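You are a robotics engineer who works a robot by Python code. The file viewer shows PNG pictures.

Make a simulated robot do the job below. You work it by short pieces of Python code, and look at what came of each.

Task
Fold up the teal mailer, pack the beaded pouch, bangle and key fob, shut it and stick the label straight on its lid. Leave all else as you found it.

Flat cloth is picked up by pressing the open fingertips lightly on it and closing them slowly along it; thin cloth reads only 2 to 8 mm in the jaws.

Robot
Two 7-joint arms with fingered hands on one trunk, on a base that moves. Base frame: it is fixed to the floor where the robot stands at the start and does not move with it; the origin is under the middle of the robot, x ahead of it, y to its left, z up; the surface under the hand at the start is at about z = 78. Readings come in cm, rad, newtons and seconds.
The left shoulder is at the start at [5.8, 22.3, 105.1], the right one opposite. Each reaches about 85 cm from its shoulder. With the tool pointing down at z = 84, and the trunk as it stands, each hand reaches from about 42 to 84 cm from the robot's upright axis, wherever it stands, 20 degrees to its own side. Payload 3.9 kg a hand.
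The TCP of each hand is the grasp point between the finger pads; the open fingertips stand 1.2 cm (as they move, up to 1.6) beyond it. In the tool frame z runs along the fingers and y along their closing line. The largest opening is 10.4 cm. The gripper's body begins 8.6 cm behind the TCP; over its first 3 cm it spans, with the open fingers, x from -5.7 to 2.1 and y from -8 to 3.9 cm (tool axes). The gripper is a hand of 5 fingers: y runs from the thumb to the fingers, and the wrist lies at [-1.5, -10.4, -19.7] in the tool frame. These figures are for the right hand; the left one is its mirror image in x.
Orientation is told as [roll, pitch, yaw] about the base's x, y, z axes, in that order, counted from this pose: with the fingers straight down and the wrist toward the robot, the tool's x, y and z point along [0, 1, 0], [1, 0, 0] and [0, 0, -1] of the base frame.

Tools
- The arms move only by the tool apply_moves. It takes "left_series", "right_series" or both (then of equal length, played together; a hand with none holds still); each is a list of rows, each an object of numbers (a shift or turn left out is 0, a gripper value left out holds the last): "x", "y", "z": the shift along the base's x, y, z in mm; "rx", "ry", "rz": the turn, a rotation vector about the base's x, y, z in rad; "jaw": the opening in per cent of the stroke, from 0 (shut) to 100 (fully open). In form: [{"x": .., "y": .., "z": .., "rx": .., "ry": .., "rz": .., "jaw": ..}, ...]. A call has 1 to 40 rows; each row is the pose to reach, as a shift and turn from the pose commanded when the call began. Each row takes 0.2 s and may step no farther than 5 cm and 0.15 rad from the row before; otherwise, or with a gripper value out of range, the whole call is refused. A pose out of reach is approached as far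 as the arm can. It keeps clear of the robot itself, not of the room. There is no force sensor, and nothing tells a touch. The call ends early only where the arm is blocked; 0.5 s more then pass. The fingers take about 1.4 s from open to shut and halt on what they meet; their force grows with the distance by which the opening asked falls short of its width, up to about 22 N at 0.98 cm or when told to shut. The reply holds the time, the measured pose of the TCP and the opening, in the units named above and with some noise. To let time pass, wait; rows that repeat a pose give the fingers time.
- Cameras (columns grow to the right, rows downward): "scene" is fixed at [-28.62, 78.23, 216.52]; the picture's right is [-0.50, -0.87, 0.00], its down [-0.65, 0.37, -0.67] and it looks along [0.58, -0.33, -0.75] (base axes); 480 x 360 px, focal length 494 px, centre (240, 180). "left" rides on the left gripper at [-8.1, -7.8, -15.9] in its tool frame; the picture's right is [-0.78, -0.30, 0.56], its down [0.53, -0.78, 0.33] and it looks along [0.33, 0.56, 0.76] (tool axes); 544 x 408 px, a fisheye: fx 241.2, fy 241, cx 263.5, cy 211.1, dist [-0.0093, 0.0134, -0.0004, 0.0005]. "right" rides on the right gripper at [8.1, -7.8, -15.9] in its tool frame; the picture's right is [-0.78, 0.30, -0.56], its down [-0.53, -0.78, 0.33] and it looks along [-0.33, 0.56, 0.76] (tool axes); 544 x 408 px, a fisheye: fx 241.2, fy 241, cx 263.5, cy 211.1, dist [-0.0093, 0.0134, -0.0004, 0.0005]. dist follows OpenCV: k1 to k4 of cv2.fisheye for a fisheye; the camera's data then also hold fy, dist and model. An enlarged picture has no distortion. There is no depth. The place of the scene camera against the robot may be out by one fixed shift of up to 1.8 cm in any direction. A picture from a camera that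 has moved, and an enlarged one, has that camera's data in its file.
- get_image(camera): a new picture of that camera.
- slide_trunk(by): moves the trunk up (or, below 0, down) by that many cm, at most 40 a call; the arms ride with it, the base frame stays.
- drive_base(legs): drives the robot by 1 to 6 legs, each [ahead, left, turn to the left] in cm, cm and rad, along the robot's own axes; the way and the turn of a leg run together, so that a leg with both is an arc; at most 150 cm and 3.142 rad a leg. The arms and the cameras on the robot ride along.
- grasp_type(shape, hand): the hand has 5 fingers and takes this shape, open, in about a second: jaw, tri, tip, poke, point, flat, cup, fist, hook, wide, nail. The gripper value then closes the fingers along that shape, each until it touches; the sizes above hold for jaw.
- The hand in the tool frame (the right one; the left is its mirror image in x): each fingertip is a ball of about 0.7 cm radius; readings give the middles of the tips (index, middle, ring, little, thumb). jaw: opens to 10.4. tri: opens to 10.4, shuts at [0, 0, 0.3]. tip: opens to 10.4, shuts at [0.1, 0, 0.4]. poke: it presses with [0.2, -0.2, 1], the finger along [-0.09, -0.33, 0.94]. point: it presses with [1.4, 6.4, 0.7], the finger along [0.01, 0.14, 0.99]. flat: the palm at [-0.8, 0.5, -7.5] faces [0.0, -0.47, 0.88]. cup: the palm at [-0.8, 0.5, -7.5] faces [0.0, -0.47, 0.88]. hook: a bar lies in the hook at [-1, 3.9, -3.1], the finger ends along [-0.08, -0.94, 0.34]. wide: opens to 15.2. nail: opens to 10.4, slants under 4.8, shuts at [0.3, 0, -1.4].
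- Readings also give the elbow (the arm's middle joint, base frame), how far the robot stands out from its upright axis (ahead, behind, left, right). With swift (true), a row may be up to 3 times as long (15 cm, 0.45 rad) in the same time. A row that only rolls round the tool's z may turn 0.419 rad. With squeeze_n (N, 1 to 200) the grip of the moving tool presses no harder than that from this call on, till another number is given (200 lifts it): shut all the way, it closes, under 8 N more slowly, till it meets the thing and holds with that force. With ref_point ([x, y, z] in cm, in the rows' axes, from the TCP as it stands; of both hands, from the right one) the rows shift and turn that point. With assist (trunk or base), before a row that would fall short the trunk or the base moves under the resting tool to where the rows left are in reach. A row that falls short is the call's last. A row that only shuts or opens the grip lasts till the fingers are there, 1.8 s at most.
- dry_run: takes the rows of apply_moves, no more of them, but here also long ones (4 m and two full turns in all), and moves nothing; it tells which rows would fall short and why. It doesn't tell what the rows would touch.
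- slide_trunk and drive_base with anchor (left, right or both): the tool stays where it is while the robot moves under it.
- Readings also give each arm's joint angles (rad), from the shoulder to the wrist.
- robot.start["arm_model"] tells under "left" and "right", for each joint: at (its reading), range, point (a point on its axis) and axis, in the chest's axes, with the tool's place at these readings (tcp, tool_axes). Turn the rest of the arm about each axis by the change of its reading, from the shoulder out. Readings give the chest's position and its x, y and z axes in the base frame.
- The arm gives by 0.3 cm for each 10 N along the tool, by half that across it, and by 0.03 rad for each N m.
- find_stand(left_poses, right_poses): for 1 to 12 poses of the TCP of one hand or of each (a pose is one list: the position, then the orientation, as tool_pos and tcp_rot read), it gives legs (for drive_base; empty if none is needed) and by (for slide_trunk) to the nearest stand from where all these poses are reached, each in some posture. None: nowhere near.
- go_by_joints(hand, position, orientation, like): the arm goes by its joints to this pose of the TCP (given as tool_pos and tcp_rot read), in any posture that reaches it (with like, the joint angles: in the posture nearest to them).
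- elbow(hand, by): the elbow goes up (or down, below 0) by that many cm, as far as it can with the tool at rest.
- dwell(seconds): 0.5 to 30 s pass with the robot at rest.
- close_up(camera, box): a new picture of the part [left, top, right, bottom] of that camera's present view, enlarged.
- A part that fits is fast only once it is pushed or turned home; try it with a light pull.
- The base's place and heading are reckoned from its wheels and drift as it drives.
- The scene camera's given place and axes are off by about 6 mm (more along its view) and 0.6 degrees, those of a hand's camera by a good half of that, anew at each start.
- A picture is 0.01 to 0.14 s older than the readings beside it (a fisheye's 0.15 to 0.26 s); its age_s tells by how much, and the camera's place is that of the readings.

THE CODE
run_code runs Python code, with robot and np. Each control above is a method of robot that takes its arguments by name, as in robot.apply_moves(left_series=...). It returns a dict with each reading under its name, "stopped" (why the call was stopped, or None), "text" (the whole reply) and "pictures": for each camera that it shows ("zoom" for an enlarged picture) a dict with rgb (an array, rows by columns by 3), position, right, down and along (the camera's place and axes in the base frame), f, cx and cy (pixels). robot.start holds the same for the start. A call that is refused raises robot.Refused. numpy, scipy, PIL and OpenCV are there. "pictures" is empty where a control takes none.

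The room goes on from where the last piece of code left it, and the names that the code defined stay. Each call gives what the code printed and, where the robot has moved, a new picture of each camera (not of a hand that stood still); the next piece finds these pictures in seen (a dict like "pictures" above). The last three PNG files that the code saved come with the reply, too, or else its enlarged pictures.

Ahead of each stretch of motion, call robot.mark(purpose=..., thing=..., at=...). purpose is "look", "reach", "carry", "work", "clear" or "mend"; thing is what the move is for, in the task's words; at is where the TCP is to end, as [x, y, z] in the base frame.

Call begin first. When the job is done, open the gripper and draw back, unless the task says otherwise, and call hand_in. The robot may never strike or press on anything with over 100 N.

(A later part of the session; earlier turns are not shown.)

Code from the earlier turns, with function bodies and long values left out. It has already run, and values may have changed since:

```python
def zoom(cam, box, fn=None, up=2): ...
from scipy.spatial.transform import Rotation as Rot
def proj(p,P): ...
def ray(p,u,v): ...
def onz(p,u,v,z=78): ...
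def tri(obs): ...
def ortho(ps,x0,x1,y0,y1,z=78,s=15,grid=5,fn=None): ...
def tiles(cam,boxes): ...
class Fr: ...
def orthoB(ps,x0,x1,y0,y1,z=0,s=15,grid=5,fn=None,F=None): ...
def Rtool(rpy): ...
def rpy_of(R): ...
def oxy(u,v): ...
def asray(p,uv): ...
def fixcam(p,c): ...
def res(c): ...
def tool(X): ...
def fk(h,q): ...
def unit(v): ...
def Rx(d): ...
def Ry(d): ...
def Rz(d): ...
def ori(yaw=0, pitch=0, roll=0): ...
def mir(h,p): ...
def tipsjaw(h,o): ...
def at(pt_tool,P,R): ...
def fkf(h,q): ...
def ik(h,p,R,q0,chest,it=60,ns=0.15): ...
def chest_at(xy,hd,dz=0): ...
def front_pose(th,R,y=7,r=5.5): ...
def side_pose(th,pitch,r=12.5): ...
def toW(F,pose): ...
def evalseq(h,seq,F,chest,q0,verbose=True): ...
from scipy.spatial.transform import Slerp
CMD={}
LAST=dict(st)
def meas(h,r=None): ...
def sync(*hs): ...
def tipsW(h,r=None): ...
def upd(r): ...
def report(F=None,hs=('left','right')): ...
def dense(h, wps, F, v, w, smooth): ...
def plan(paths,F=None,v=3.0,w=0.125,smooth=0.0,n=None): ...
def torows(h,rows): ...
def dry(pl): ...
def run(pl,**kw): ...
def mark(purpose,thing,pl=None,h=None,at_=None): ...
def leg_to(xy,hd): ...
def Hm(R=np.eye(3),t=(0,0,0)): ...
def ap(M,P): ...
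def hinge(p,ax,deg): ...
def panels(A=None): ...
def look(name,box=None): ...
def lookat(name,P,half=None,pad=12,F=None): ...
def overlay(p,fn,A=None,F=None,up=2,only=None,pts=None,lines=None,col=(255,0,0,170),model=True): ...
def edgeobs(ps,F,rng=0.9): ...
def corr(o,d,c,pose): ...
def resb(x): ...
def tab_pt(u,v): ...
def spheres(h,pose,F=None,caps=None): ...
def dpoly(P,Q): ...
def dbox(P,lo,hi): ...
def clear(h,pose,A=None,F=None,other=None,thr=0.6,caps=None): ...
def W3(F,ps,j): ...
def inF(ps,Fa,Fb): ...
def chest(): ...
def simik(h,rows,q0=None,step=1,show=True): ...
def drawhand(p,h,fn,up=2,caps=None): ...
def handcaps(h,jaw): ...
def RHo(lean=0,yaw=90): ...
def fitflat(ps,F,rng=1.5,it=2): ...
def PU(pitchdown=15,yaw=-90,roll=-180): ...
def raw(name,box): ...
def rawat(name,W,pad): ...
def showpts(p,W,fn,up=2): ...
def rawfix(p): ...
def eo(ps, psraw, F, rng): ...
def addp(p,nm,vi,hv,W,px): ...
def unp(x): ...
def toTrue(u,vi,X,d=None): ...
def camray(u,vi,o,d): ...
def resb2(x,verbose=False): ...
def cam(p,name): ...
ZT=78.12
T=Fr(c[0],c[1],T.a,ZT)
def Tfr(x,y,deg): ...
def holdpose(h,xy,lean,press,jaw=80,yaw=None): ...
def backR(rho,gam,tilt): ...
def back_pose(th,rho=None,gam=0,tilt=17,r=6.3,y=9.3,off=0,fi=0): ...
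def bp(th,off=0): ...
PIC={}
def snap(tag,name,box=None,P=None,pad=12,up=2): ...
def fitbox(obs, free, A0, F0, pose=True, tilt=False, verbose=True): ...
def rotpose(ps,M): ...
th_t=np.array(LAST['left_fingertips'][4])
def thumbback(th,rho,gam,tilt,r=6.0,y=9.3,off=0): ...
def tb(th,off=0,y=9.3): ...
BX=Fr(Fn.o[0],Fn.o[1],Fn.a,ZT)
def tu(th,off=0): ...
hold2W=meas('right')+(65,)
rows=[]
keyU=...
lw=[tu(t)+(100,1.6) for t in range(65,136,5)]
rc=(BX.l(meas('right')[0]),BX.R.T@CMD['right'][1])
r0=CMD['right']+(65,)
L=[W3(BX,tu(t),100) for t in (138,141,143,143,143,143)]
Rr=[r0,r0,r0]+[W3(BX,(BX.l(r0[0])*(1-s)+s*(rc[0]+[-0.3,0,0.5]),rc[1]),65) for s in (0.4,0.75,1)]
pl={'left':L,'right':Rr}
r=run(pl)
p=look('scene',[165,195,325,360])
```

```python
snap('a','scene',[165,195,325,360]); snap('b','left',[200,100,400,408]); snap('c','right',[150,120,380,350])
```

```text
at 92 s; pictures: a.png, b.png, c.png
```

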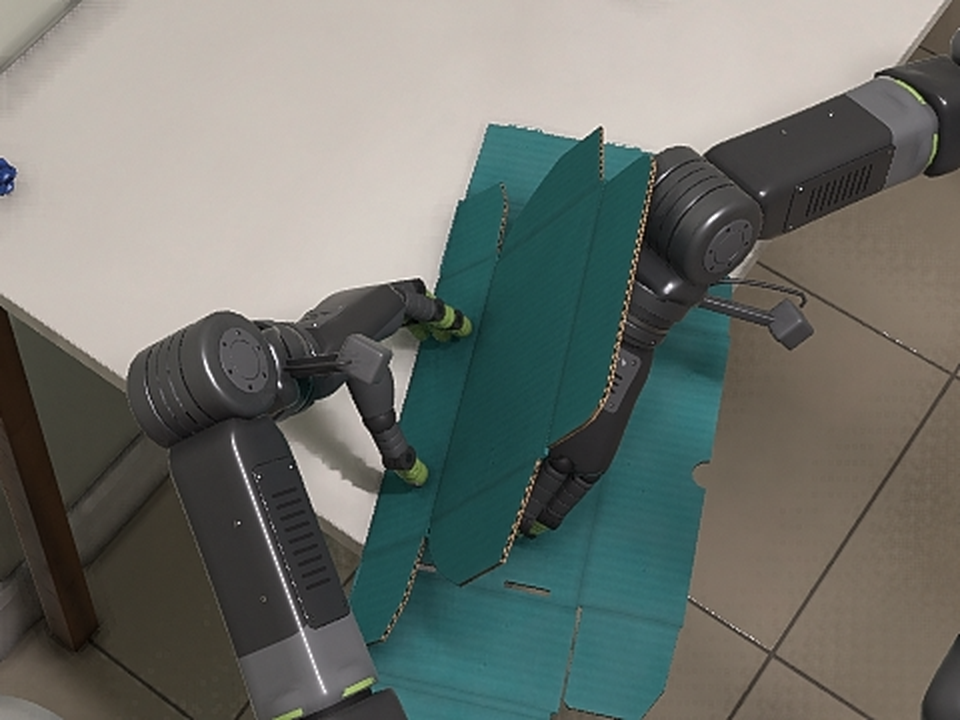

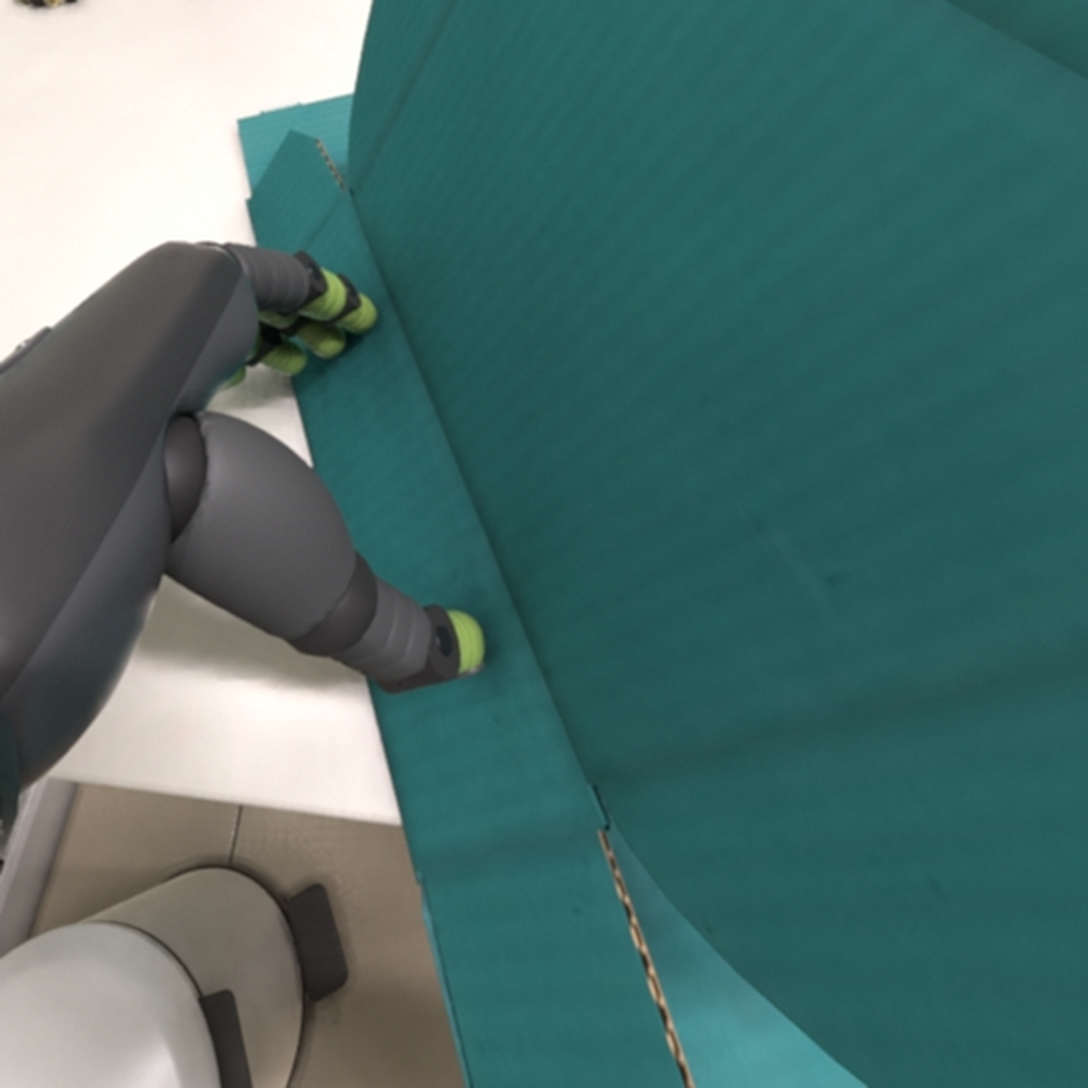

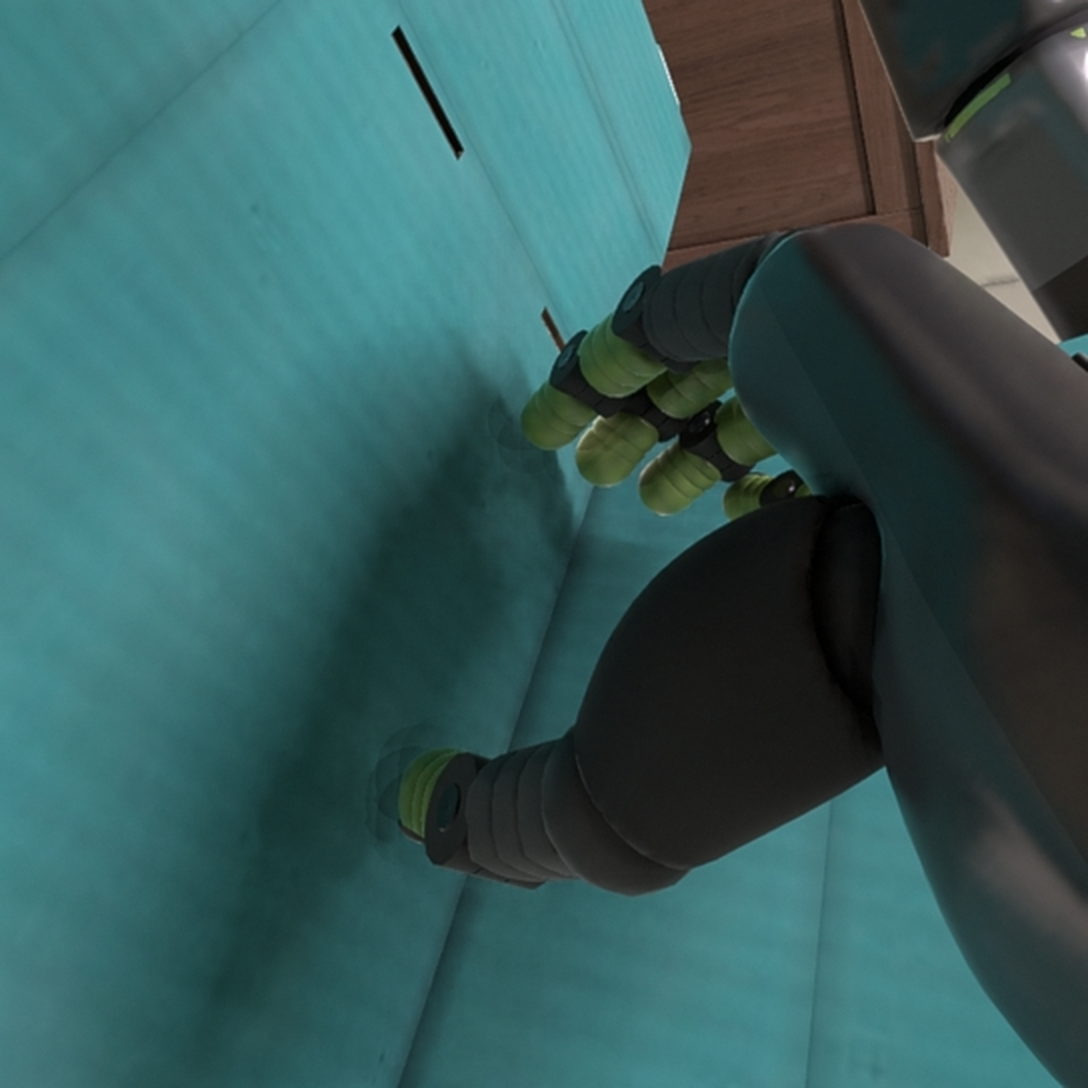

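```python
obs=[('a','oL',0,579,607),('a','iR',2,489,125),('a','dR',5,602,126),('a','lid',2,547,446),('a','eBR',3,503,183),('a','dL',5,505,563),('a','dL',4,462,585),('a','B',2,424,537),('a','eBL',3,384,641),
('b','iR',2,238,120),('b','oR',2,247,200),('b','eBR',3,291,130),('b','B',3,350,192),('b','B',2,609,827),('c','slotL-1',1,392,36),('c','slotL-1',0,458,158)]
A,Fn=fitbox(obs,['B','lid','dL','dR'],dict(B=137,lid=-15),BX)
print(clear('right',meas('right')+(65,),A,Fn,thr=1.5)); print(dpoly(Fn.l(tipsW('right')),panels(A)['lid']).round(2),dpoly(Fn.l(tipsW('left')),panels(A)['B']).round(2))
print(Fn.l(tipsW('left')).round(2))
```

```text
a oL 0 0.79;  a iR 2 0.15;  a dR 5 0.13;  a lid 2 0.43;  a eBR 3 0.2;  a dL 5 0.07;  a dL 4 0.12;  a B 2 0.31;  a eBL 3 0.31;  b iR 2 0.37;  b oR 2 0.25;  b eBR 3 0.03;  b B 3 0.35;  b B 2 0.2;  c slotL-1 1 3.94;  c slotL-1 0 3.77;
pose in T [  5.95 -12.53  -0.  ] 23.7 tilt [-0. -0.] {'B': np.float64(125.0), 'lid': np.float64(-4.9), 'dL': np.float64(3.3), 'dR': np.float64(6.1)}
['table:f0d 0.7', 'base:f0d 0.5', 'B:f3d 1.1', 'lid:palm3 0.1', 'tuck:wrist -0.0']
[7.   5.23 3.67 1.87 6.77] [0.55 1.1  2.13 4.37 0.88]
[[ 4.64 -4.85  5.15]
 [ 6.02 -5.12  4.14]
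 [ 7.71 -5.18  3.53]
 [ 9.86 -4.83  4.35]
 [ 5.32  6.41  4.76]]
at 92 s; pictures: none, as the robot has not moved
```

```python
A,Fn=fitbox(obs[:-2],['B','lid','dL','dR'],dict(B=137,lid=-15),BX,tilt=True)
print(clear('right',meas('right')+(65,),A,Fn,thr=1.5)); print(dpoly(Fn.l(tipsW('right')),panels(A)['lid']).round(2),dpoly(Fn.l(tipsW('left')),panels(A)['B']).round(2))
print(Fn.l(tipsW('left')).round(2),Fn.l(tipsW('right')).round(2))
overlay(PIC['c'],'c.png',A,Fn,pts=Fn.l(tipsW('right'))); overlay(PIC['b'],'b.png',A,Fn,pts=Fn.l(tipsW('left')))
```

```text
a oL 0 0.1;  a iR 2 0.13;  a dR 5 0.14;  a lid 2 0.41;  a eBR 3 0.15;  a dL 5 0.09;  a dL 4 0.1;  a B 2 0.27;  a eBL 3 0.08;  b iR 2 0.28;  b oR 2 0.18;  b eBR 3 0.21;  b B 3 0.14;  b B 2 0.21;
pose in T [  6.38 -12.25   0.45] 22.9 tilt [0.5 0.5] {'B': np.float64(131.2), 'lid': np.float64(-10.4), 'dL': np.float64(4.6), 'dR': np.float64(2.2)}
['table:f0d 0.7', 'base:f0d -0.1', 'B:f3d 1.1', 'lid:palm3 0.1', 'tuck:wrist -0.4']
[7.03 5.26 3.69 1.9  6.66] [0.58 0.97 1.85 4.01 0.65]
[[ 4.16 -4.83  4.79]
 [ 5.55 -5.09  3.79]
 [ 7.24 -5.13  3.19]
 [ 9.38 -4.74  4.03]
 [ 4.69  6.43  4.29]] [[-2.46  7.    0.8 ]
 [-0.87  6.86  1.7 ]
 [ 0.34  6.87  2.72]
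 [ 1.08  6.81  4.62]
 [-2.11 -1.22  0.96]]
at 92 s; pictures: c.png, b.png
```

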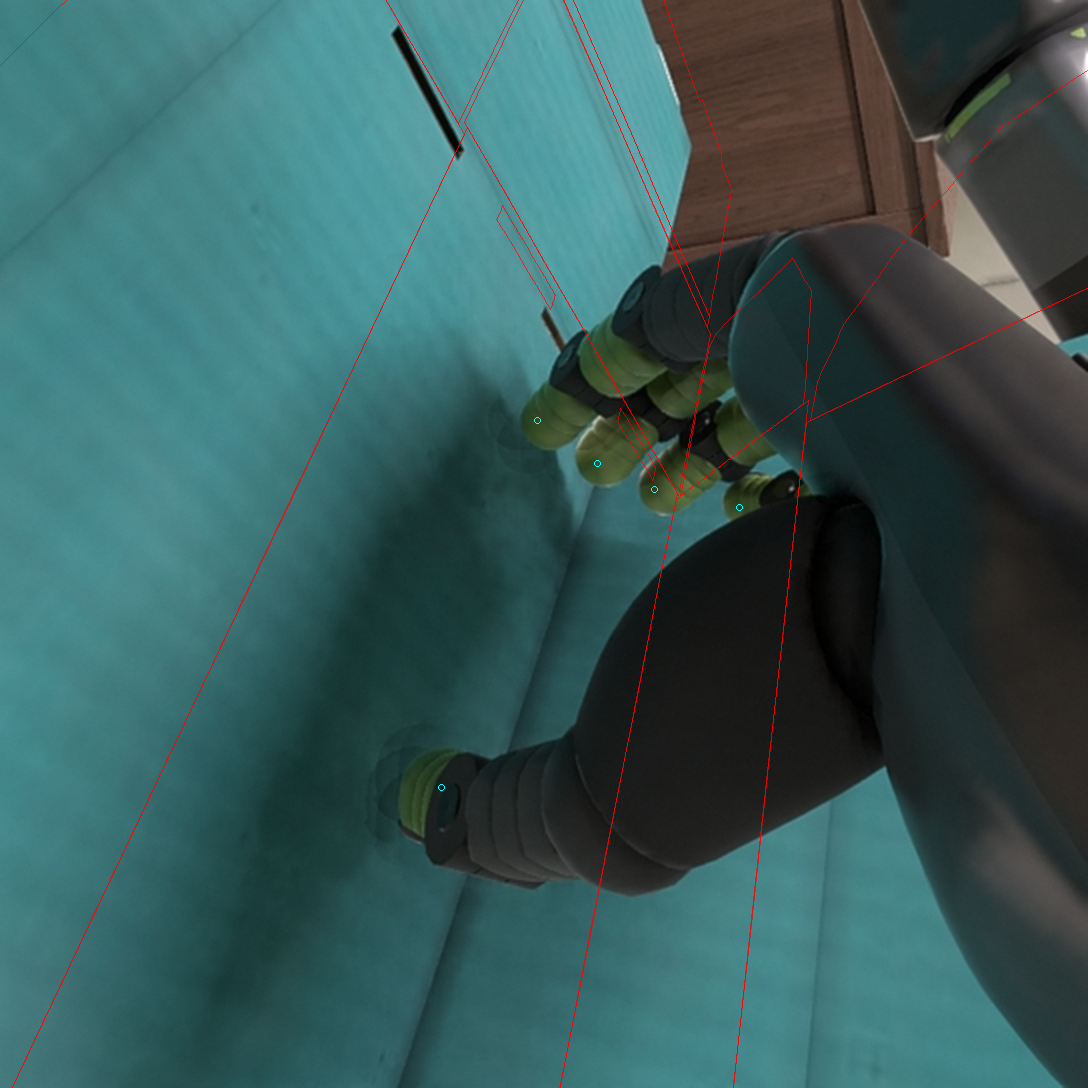

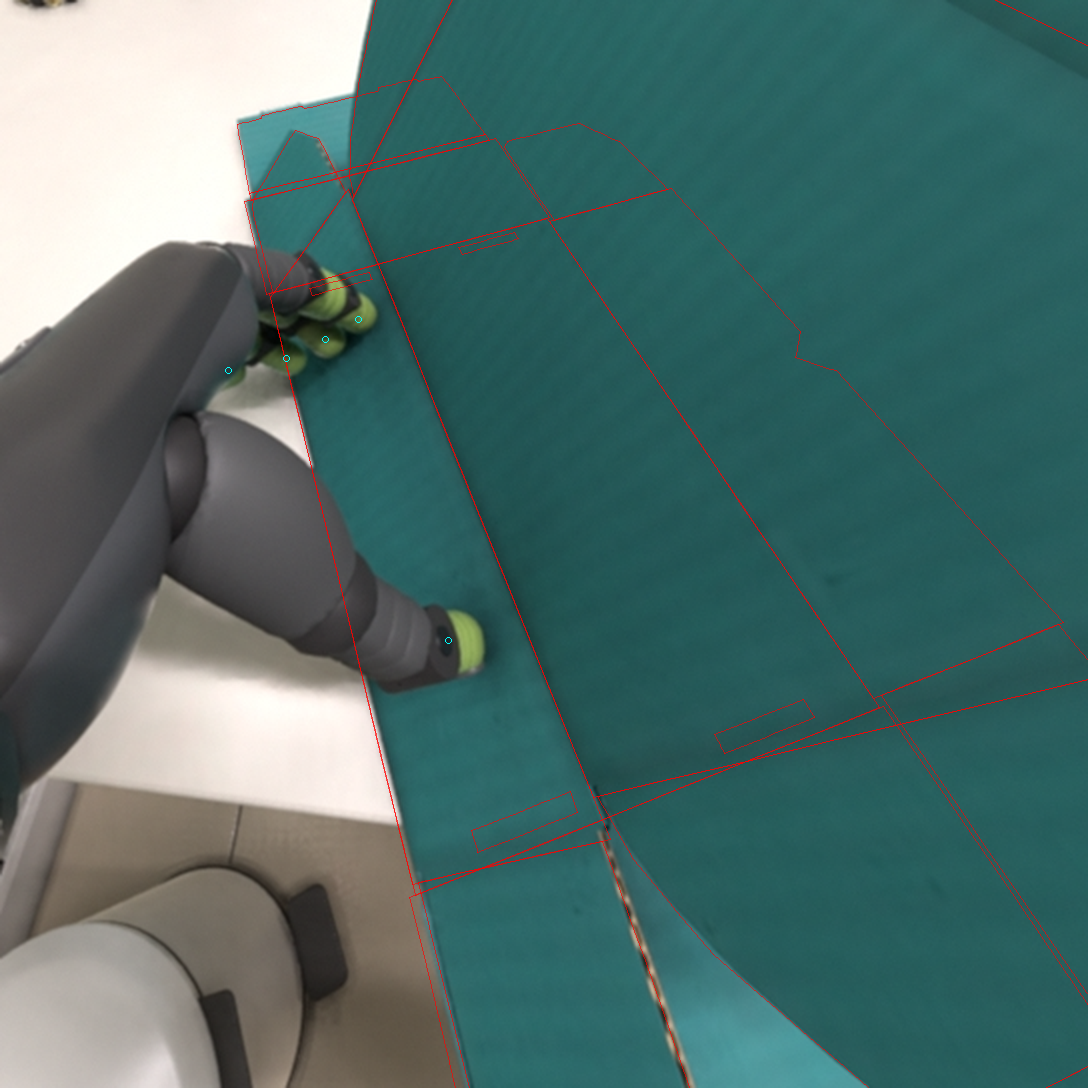

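```python
snap('a','scene',[165,195,325,360]); snap('b','left'); snap('c','right')
r=robot.get_image(camera='scene'); print(r.keys(), r['text'])
```

```text
dict_keys(['stopped', 'text', 'taken', 'pictures']) taken
at 92 s; pictures: a.png, b.png, c.png
```

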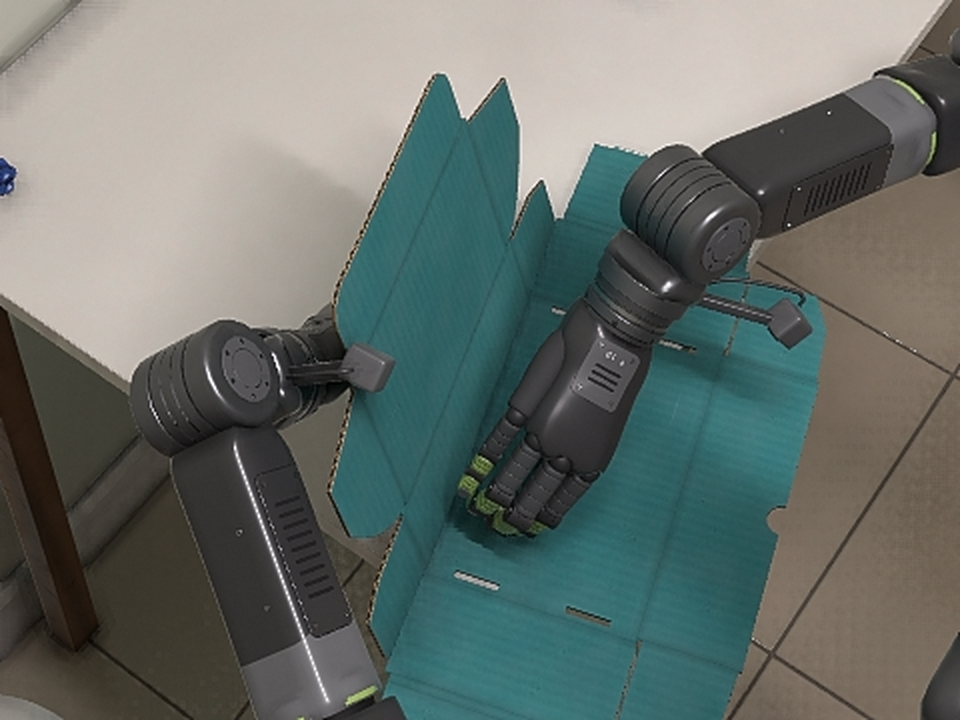

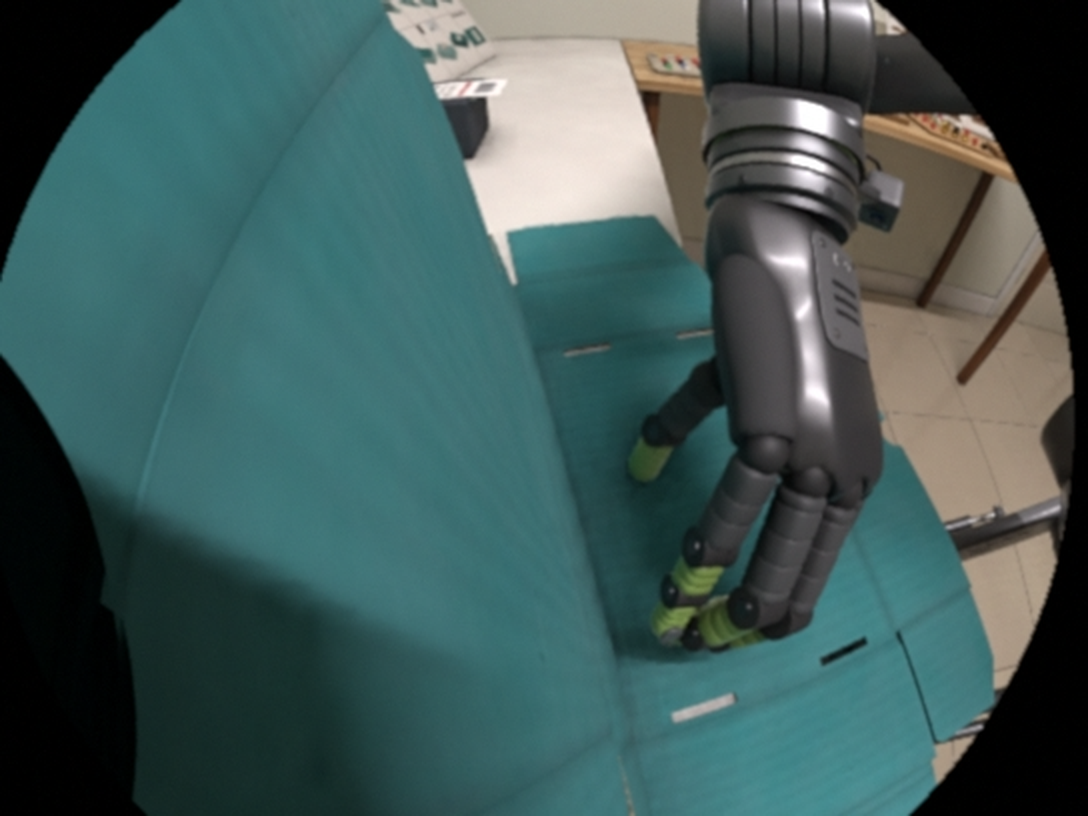

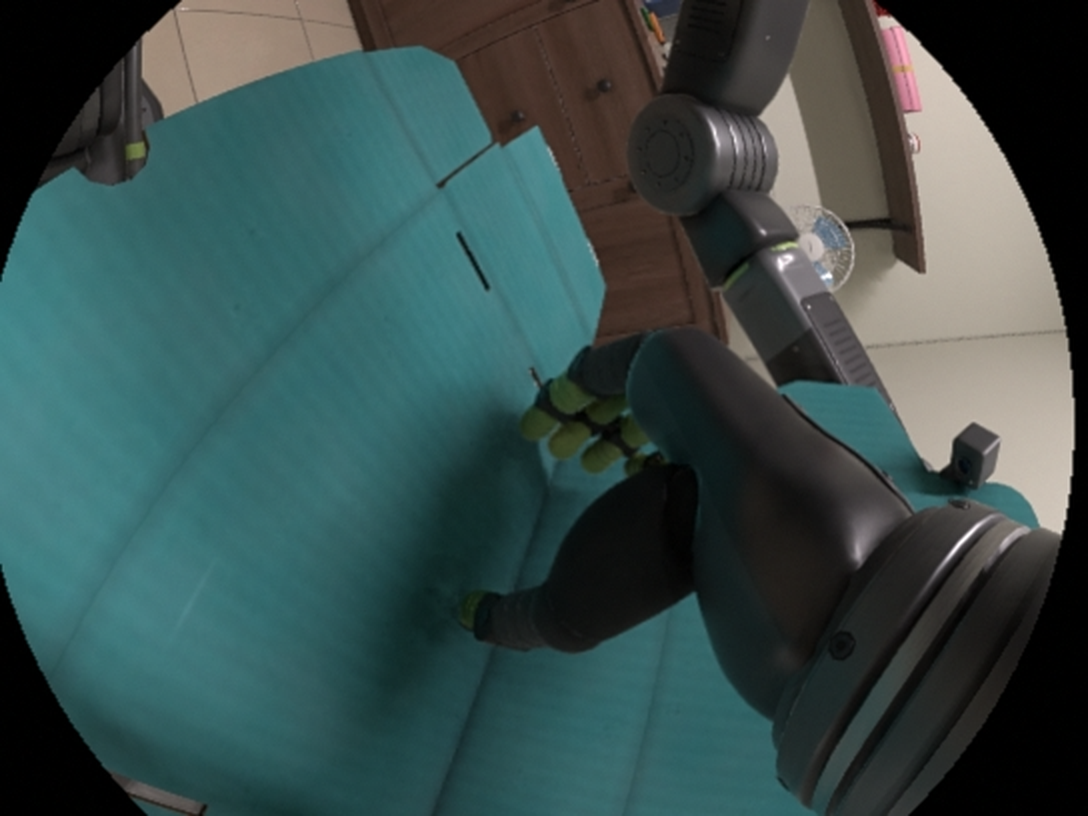

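```python
obs=[('a','oL',0,639,642),('a','iR',2,595,145),('a','dR',5,503,78),('a','lid',3,466,121),('a','eBR',3,541,180),('a','dL',5,329,493),('a','dL',4,352,537),('a','B',2,401,514),('a','eBL',3,371,620),('a','oR',0,727,355),('a','B',3,511,239),
('b','iR',2,507,232),('b','iR',11,653,216),('b','oL',0,899,633),('c','oL',0,440,186)]
A,Fn=fitbox(obs,['B','lid','dL','dR'],dict(B=85,lid=0),Tfr(2,-13,22),tilt=True)
print(clear('right',meas('right')+(65,),A,Fn,thr=1.5),clear('left',CMD['left']+(100,),A,Fn,thr=1.5))
print(Fn.l(tipsW('left')).round(2),Fn.l(tipsW('right')).round(2),T.l(tipsW('right')).round(1))
overlay(PIC['a'],'a.png',A,Fn,lines=[Fn.l(T.w([[58,0,0],[0,0,0],[0,-60,0]]))])
```

```text
a oL 0 0.16;  a iR 2 0.18;  a dR 5 0.12;  a lid 3 0.24;  a eBR 3 0.26;  a dL 5 0.05;  a dL 4 0.15;  a B 2 0.01;  a eBL 3 0.32;  a oR 0 0.25;  a B 3 0.11;  b iR 2 0.37;  b iR 11 0.21;  b oL 0 0.16;  c oL 0 0.12;
pose in T [  1.   -14.     0.03] 16.7 tilt [0.  0.5] {'B': np.float64(77.2), 'lid': np.float64(1.3), 'dL': np.float64(1.5), 'dR': np.float64(0.1)}
['table:f0d 0.7', 'base:f0d 0.5'] ['B:td -0.1', 'lid:cam 0.0', 'tuck:brk -0.7', 'dL:cam 0.6']
[[10.32 -4.27  5.2 ]
 [11.73 -4.37  4.2 ]
 [13.41 -4.23  3.6 ]
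 [15.5  -3.61  4.44]
 [ 9.63  6.99  4.81]] [[ 2.45  6.81  1.32]
 [ 4.05  6.83  2.22]
 [ 5.25  6.97  3.24]
 [ 6.    6.97  5.14]
 [ 3.68 -1.32  1.41]] [[  1.4  -6.8   1.3]
 [  2.9  -6.3   2.2]
 [  4.   -5.8   3.2]
 [  4.8  -5.6   5.1]
 [  4.9 -14.2   1.4]]
at 92 s; pictures: a.png
```

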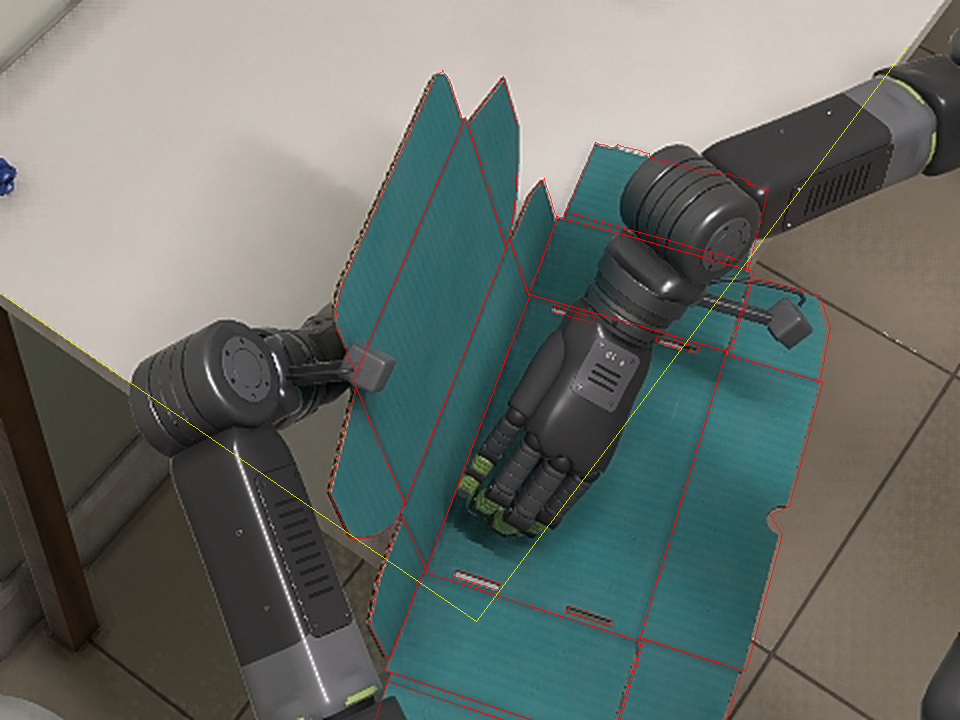

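```python
BX=Fr(Fn.o[0],Fn.o[1],Fn.a,ZT); A77=dict(B=77)
F4=Tfr(10.5,-13.5,14.5)
Rh=holdpose('right',(0,0),15,0,jaw=65)[1]; tpR=np.array(LAST['right_fingertips'])@Rh.T
# little fingertip against the inside of the wall
zl=1.9+tpR[3,2]; xw=7.5+zl/np.tan(np.radians(77))-0.85
pushp=(np.array([xw-tpR[3,0],1.5-tpR[3,1],1.9]),Rh); print(pushp[0],clear('right',W3(BX,pushp,65),A77))
def mixF(Fa,Fb,s): o=Fa.o*(1-s)+Fb.o*s; return Fr(o[0],o[1],Fa.a*(1-s)+Fb.a*s,ZT)
keyT=np.array([(60,90,12,18),(75,96,14,20),(90,100,16,22),(120,110,18,25),(150,125,18,30),(170,135,18,32)])
lc=(BX.l(CMD['left'][0]),BX.R.T@CMD['left'][1])
def blend(a,b,s): return (a[0]*(1-s)+b[0]*s,Slerp([0,1],Rot.from_matrix([a[1],b[1]]))(s).as_matrix())
def blend_at(pt,a,b,s):
    R=blend(a,b,s)[1]; P=(a[0]+a[1]@pt)*(1-s)+(b[0]+b[1]@pt)*s; return at(pt,P,R)
rc=(BX.l(CMD['right'][0]),BX.R.T@CMD['right'][1]); goal=tb(77,off=1.3,y=8.6)
N1,N2=4,10; L=[];Rr=[];FF=[]
for k in range(1,N1+N2+1):
    s2=np.clip((k-N1)/N2,0,1); s2=0.5*s2+0.5*(3*s2**2-2*s2**3); F=mixF(BX,F4,s2); FF.append(F)
    Rr.append(W3(F,blend(rc,pushp,min(1,k/N1)),65))
    q=blend_at(th_t,lc,goal,k/(N1+N2)); q=(q[0]+[0.8*np.sin(np.pi*k/(N1+N2)),0,0.5*np.sin(np.pi*k/(N1+N2))],q[1]); L.append(W3(F,q,100))
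pl={'left':L,'right':Rr}
for i in range(len(L)): print(i,clear('left',L[i],A77,FF[i],Rr[i],thr=0.5),clear('right',Rr[i],A77,FF[i],thr=0.3))
dry(pl)
rows=[W3(F4,tb(t,y=8.6),100) for t in (80,100,120,140,145)]
hold3=holdpose('right',(-3.5,2.0),34,0.75,jaw=65)
print([clear('left',x,None,F4,W3(F4,hold3,65)) for x in rows],[clear('right',W3(F4,(hold3[0]+[0,0,1],hold3[1]),65),dict(B=143,lid=l),F4) for l in (-10,-16)])
```

```text
[ 3.828 -2.552  1.9  ] ['base:td 0.5', 'B:f3d 0.1']
0 ['B:td 0.2', 'lid:cam -0.2', 'tuck:cam -0.7', 'dL:cam 0.4', 'HANDS td-f3d 2.1'] []
1 ['B:td 0.4', 'lid:cam 0.1', 'tuck:cam -0.2', 'HANDS td-f3d 2.9'] []
2 [] []
3 [] ['B:f3d 0.1']
4 [] ['B:f3d 0.1']
5 [] ['B:f3d 0.1']
6 [] ['B:f3d 0.1']
7 [] ['B:f3d 0.1']
8 [] ['B:f3d 0.1']
9 [] ['B:f3d 0.1']
10 [] ['B:f3d 0.1']
11 [] ['B:f3d 0.1']
12 [] ['B:f3d 0.1']
13 [] ['B:f3d 0.1']
dry 14 every row is in reach
left fingertips at the last pose, as now bent (base frame): [[54.6, 56.9, 84.3], [54.7, 57.3, 82.6], [54.5, 58.1, 81.1], [53.4, 60.0, 80.3], [43.5, 53.2, 83.5]]
right fingertips at the last pose, as now bent (base frame): [[42.0, 42.7, 79.6], [43.3, 43.7, 80.0], [44.4, 44.6, 80.8], [45.3, 45.4, 82.4], [47.6, 36.6, 79.5]]
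[[], [], [], [], []] [['table:td 0.4', 'base:td 0.2', 'lid:palm3 -1.6', 'tuck:wrist -3.4'], ['table:td 0.4', 'base:td 0.2', 'lid:palm3 -0.6', 'tuck:wrist -1.3']]
at 92 s; pictures: scene, left
```

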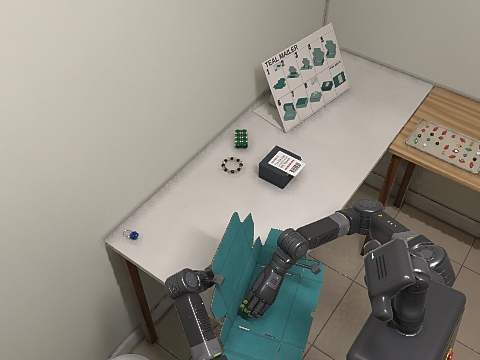

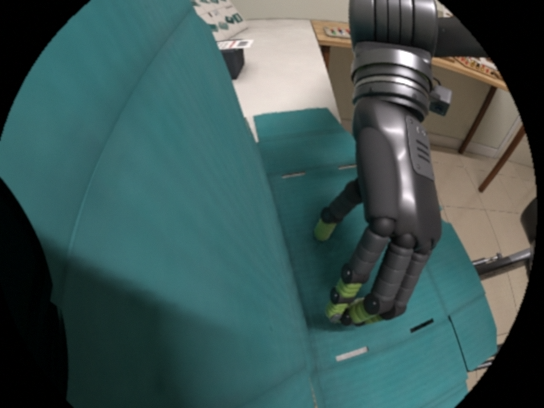

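```python
mark('mend','teal mailer',pl,'right'); r=run(pl); report(F4)
p=snap('a','scene',[145,175,305,340]); overlay(p,'b.png',A77,F4); snap('c','right',[20,20,400,400])
```

```text
t 96.0 stopped None
left tcp [16.66  6.6   5.66] err [-0.02 -0.06  0.06] [-0.003 -0.001 -0.006] open 9.59 jaw q [ 0.86  0.27 -0.22  1.17  1.52 -1.    0.25] elbow [-15.  38.   4.]
   tips [[22.04, 4.12, 6.27], [22.22, 4.49, 4.66], [22.59, 5.26, 3.08], [22.99, 7.4, 2.24], [11.05, 8.46, 5.59]]
right tcp [ 3.84 -2.67  1.77] err [ 0.01 -0.12 -0.13] [-0.    -0.001  0.003] open 6.71 jaw q [ 1.31  0.49 -1.08  1.44  1.62 -1.22 -1.13] elbow [-26. -28.  15.]
   tips [[3.26, 1.46, 1.33], [5.02, 1.37, 1.82], [6.44, 1.37, 2.6], [7.64, 1.39, 4.17], [4.0, -6.86, 1.35]]
at 98 s; pictures: scene, right, left, a.png, b.png, c.png
```

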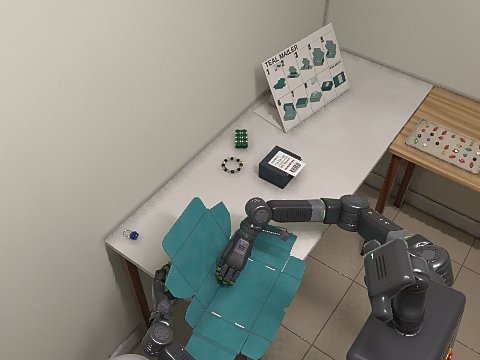

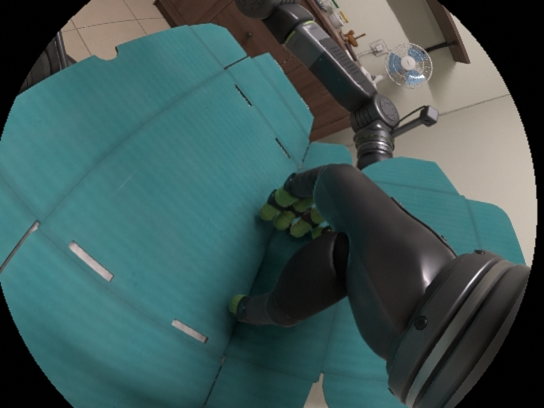

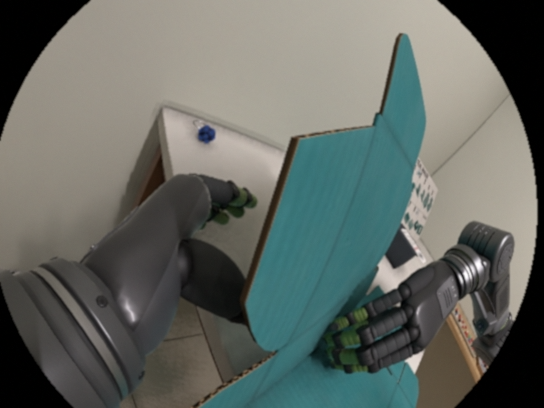

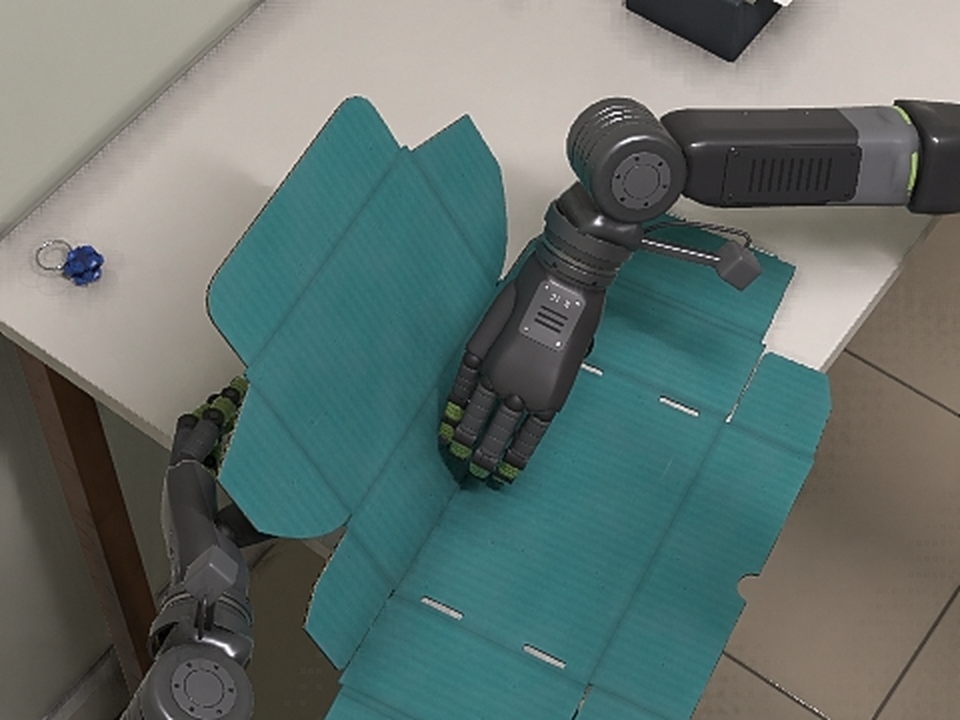

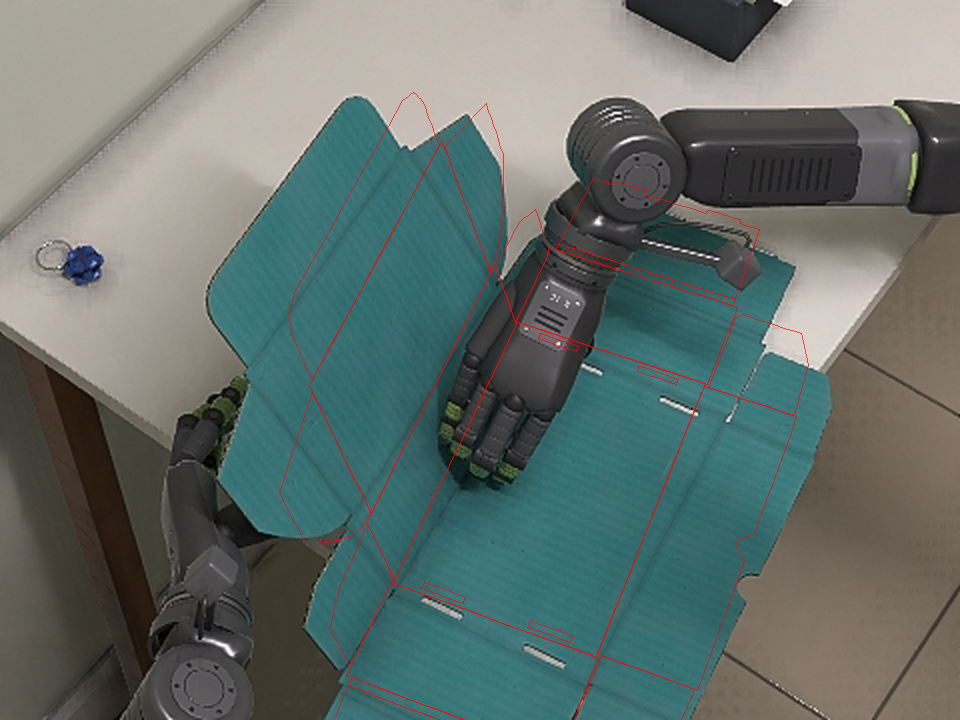

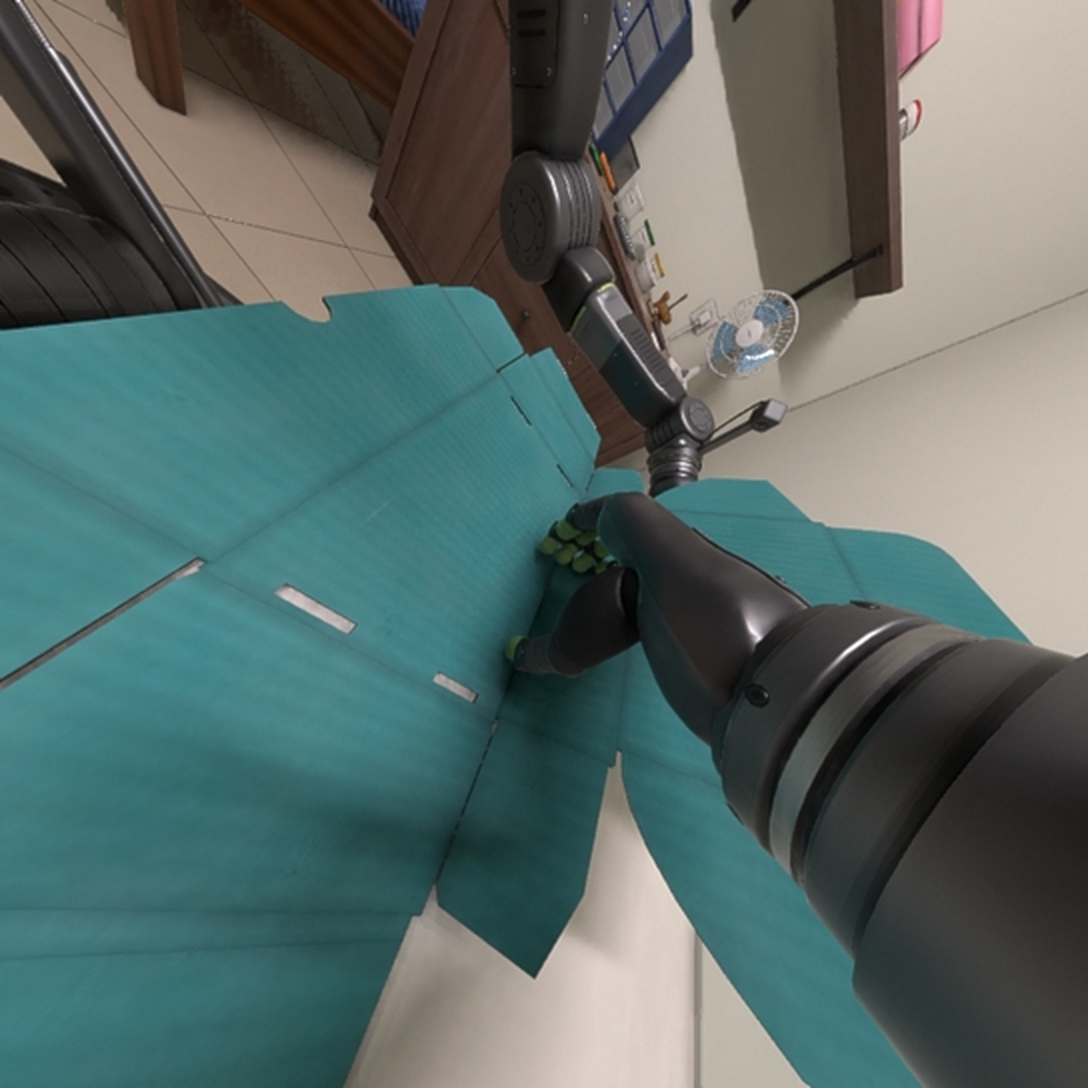

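```python
obs=[('a','oL',0,590,686),('a','iR',11,795,267),('a','dR',5,467,114),('a','lid',3,404,147),('a','lid',2,244,367),('a','dL',5,219,481),('a','dL',4,257,532),('a','B',2,348,526),('a','eBL',3,306,629),('a','oR',0,728,421),('a','F',6,815,460),
('c','oR',0,201,562),('c','oL',0,497,371),('c','oR',1,496,722),('c','B',3,614,766),('c','eBR',3,535,978),('c','dL',5,766,481)]
A,Fn=fitbox(obs,['B','lid','dL','dR'],dict(B=65,lid=0),F4,tilt=True)
print(clear('right',meas('right')+(65,),A,Fn,thr=1.5),clear('left',CMD['left']+(100,),A,Fn,thr=1.5))
```

```text
a oL 0 0.12;  a iR 11 0.16;  a dR 5 0.05;  a lid 3 0.18;  a lid 2 0.42;  a dL 5 0.2;  a dL 4 0.2;  a B 2 0.06;  a eBL 3 0.06;  a oR 0 0.13;  a F 6 0.12;  c oR 0 0.25;  c oL 0 0.2;  c oR 1 0.16;  c B 3 0.17;  c eBR 3 0.21;  c dL 5 0.08;
pose in T [  8.82 -12.5   -0.12] 9.3 tilt [ 0.5 -0. ] {'B': np.float64(62.0), 'lid': np.float64(-1.1), 'dL': np.float64(1.5), 'dR': np.float64(1.8)}
['table:td 0.6', 'base:f0d 0.6', 'B:f2d 0.1', 'lid:f3m 1.4'] ['table:f3d 1.3', 'B:t1 0.3', 'lid:t1 0.2', 'eBL:t1 0.7', 'dL:t1 0.2']
at 98 s; pictures: none, as the robot has not moved
```

```python
BX=Fr(Fn.o[0],Fn.o[1],Fn.a,ZT); sync()
rc=(BX.l(CMD['right'][0]),BX.R.T@CMD['right'][1]); lc=(BX.l(CMD['left'][0]),BX.R.T@CMD['left'][1])
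hold4=holdpose('right',(1.0,0.5),6,0.7,jaw=65)
plR=plan({'right':[(np.array([1.5,0.3,2.0]),hold4[1],65,2.0),hold4+(65,0.7)]},smooth=0.3)['right']
plL=plan({'left':[(lc[0]+[2.2,4,-0.3],lc[1],100,2),(lc[0]+[2.5,13,0],lc[1],100,3)]},smooth=0.8)['left']
n0=len(plR)-2; N=n0+len(plL)
pl={'left':[CMD['left']+(100,)]*n0+plL,'right':plR+[plR[-1]]*(N-len(plR))}
for i in range(N): print(i,clear('left',pl['left'][i],dict(B=62),other=pl['right'][i],thr=0.4))
dry(pl)
mark('clear','back wall of the teal mailer',pl,'left'); r=run(pl); report()
snap('a','scene',[145,175,305,340]); snap('c','right',[20,20,400,400])
```

```text
0 ['B:t1 0.3', 'lid:t1 0.2', 'dL:t1 0.2']
1 ['B:t1 0.3', 'lid:t1 0.2', 'dL:t1 0.2']
2 ['B:t1 0.3', 'lid:t1 0.2', 'dL:t1 0.2']
3 ['B:t1 0.3', 'lid:t1 0.2', 'dL:t1 0.2']
4 []
5 []
6 []
7 []
8 []
9 []
10 []
dry 11 every row is in reach
left fingertips at the last pose, as now bent (base frame): [[49.6, 69.1, 84.3], [49.5, 69.4, 82.6], [49.3, 70.3, 81.1], [48.2, 72.2, 80.3], [38.4, 65.4, 83.6]]
right fingertips at the last pose, as now bent (base frame): [[36.1, 43.8, 78.5], [37.6, 44.7, 78.7], [38.9, 45.7, 79.2], [39.9, 46.3, 80.6], [41.2, 37.2, 78.4]]
t 102.8 stopped None
left tcp [19.99 19.91  5.69] err [-0.    0.07  0.03] [-0.002  0.003 -0.   ] open 9.59 jaw q [ 0.94  0.42 -0.09  0.93  1.67 -1.22  0.04] elbow [-16.  41.   7.]
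   tips [[25.57, 17.94, 6.29], [25.72, 18.32, 4.68], [26.0, 19.11, 3.09], [26.21, 21.28, 2.25], [14.23, 21.25, 5.63]]
right tcp [1.01 0.57 1.33] err [0.01 0.07 0.72] [-0.013 -0.013 -0.004] open 6.84 jaw q [ 1.31  0.46 -1.13  1.57  1.56 -1.24 -0.81] elbow [-21. -31.  15.]
   tips [[0.38, 4.7, 0.88], [2.2, 4.61, 1.1], [3.75, 4.83, 1.72], [5.12, 4.68, 3.05], [1.17, -3.69, 0.97]]
at 104 s; pictures: scene, right, left, a.png, c.png
```

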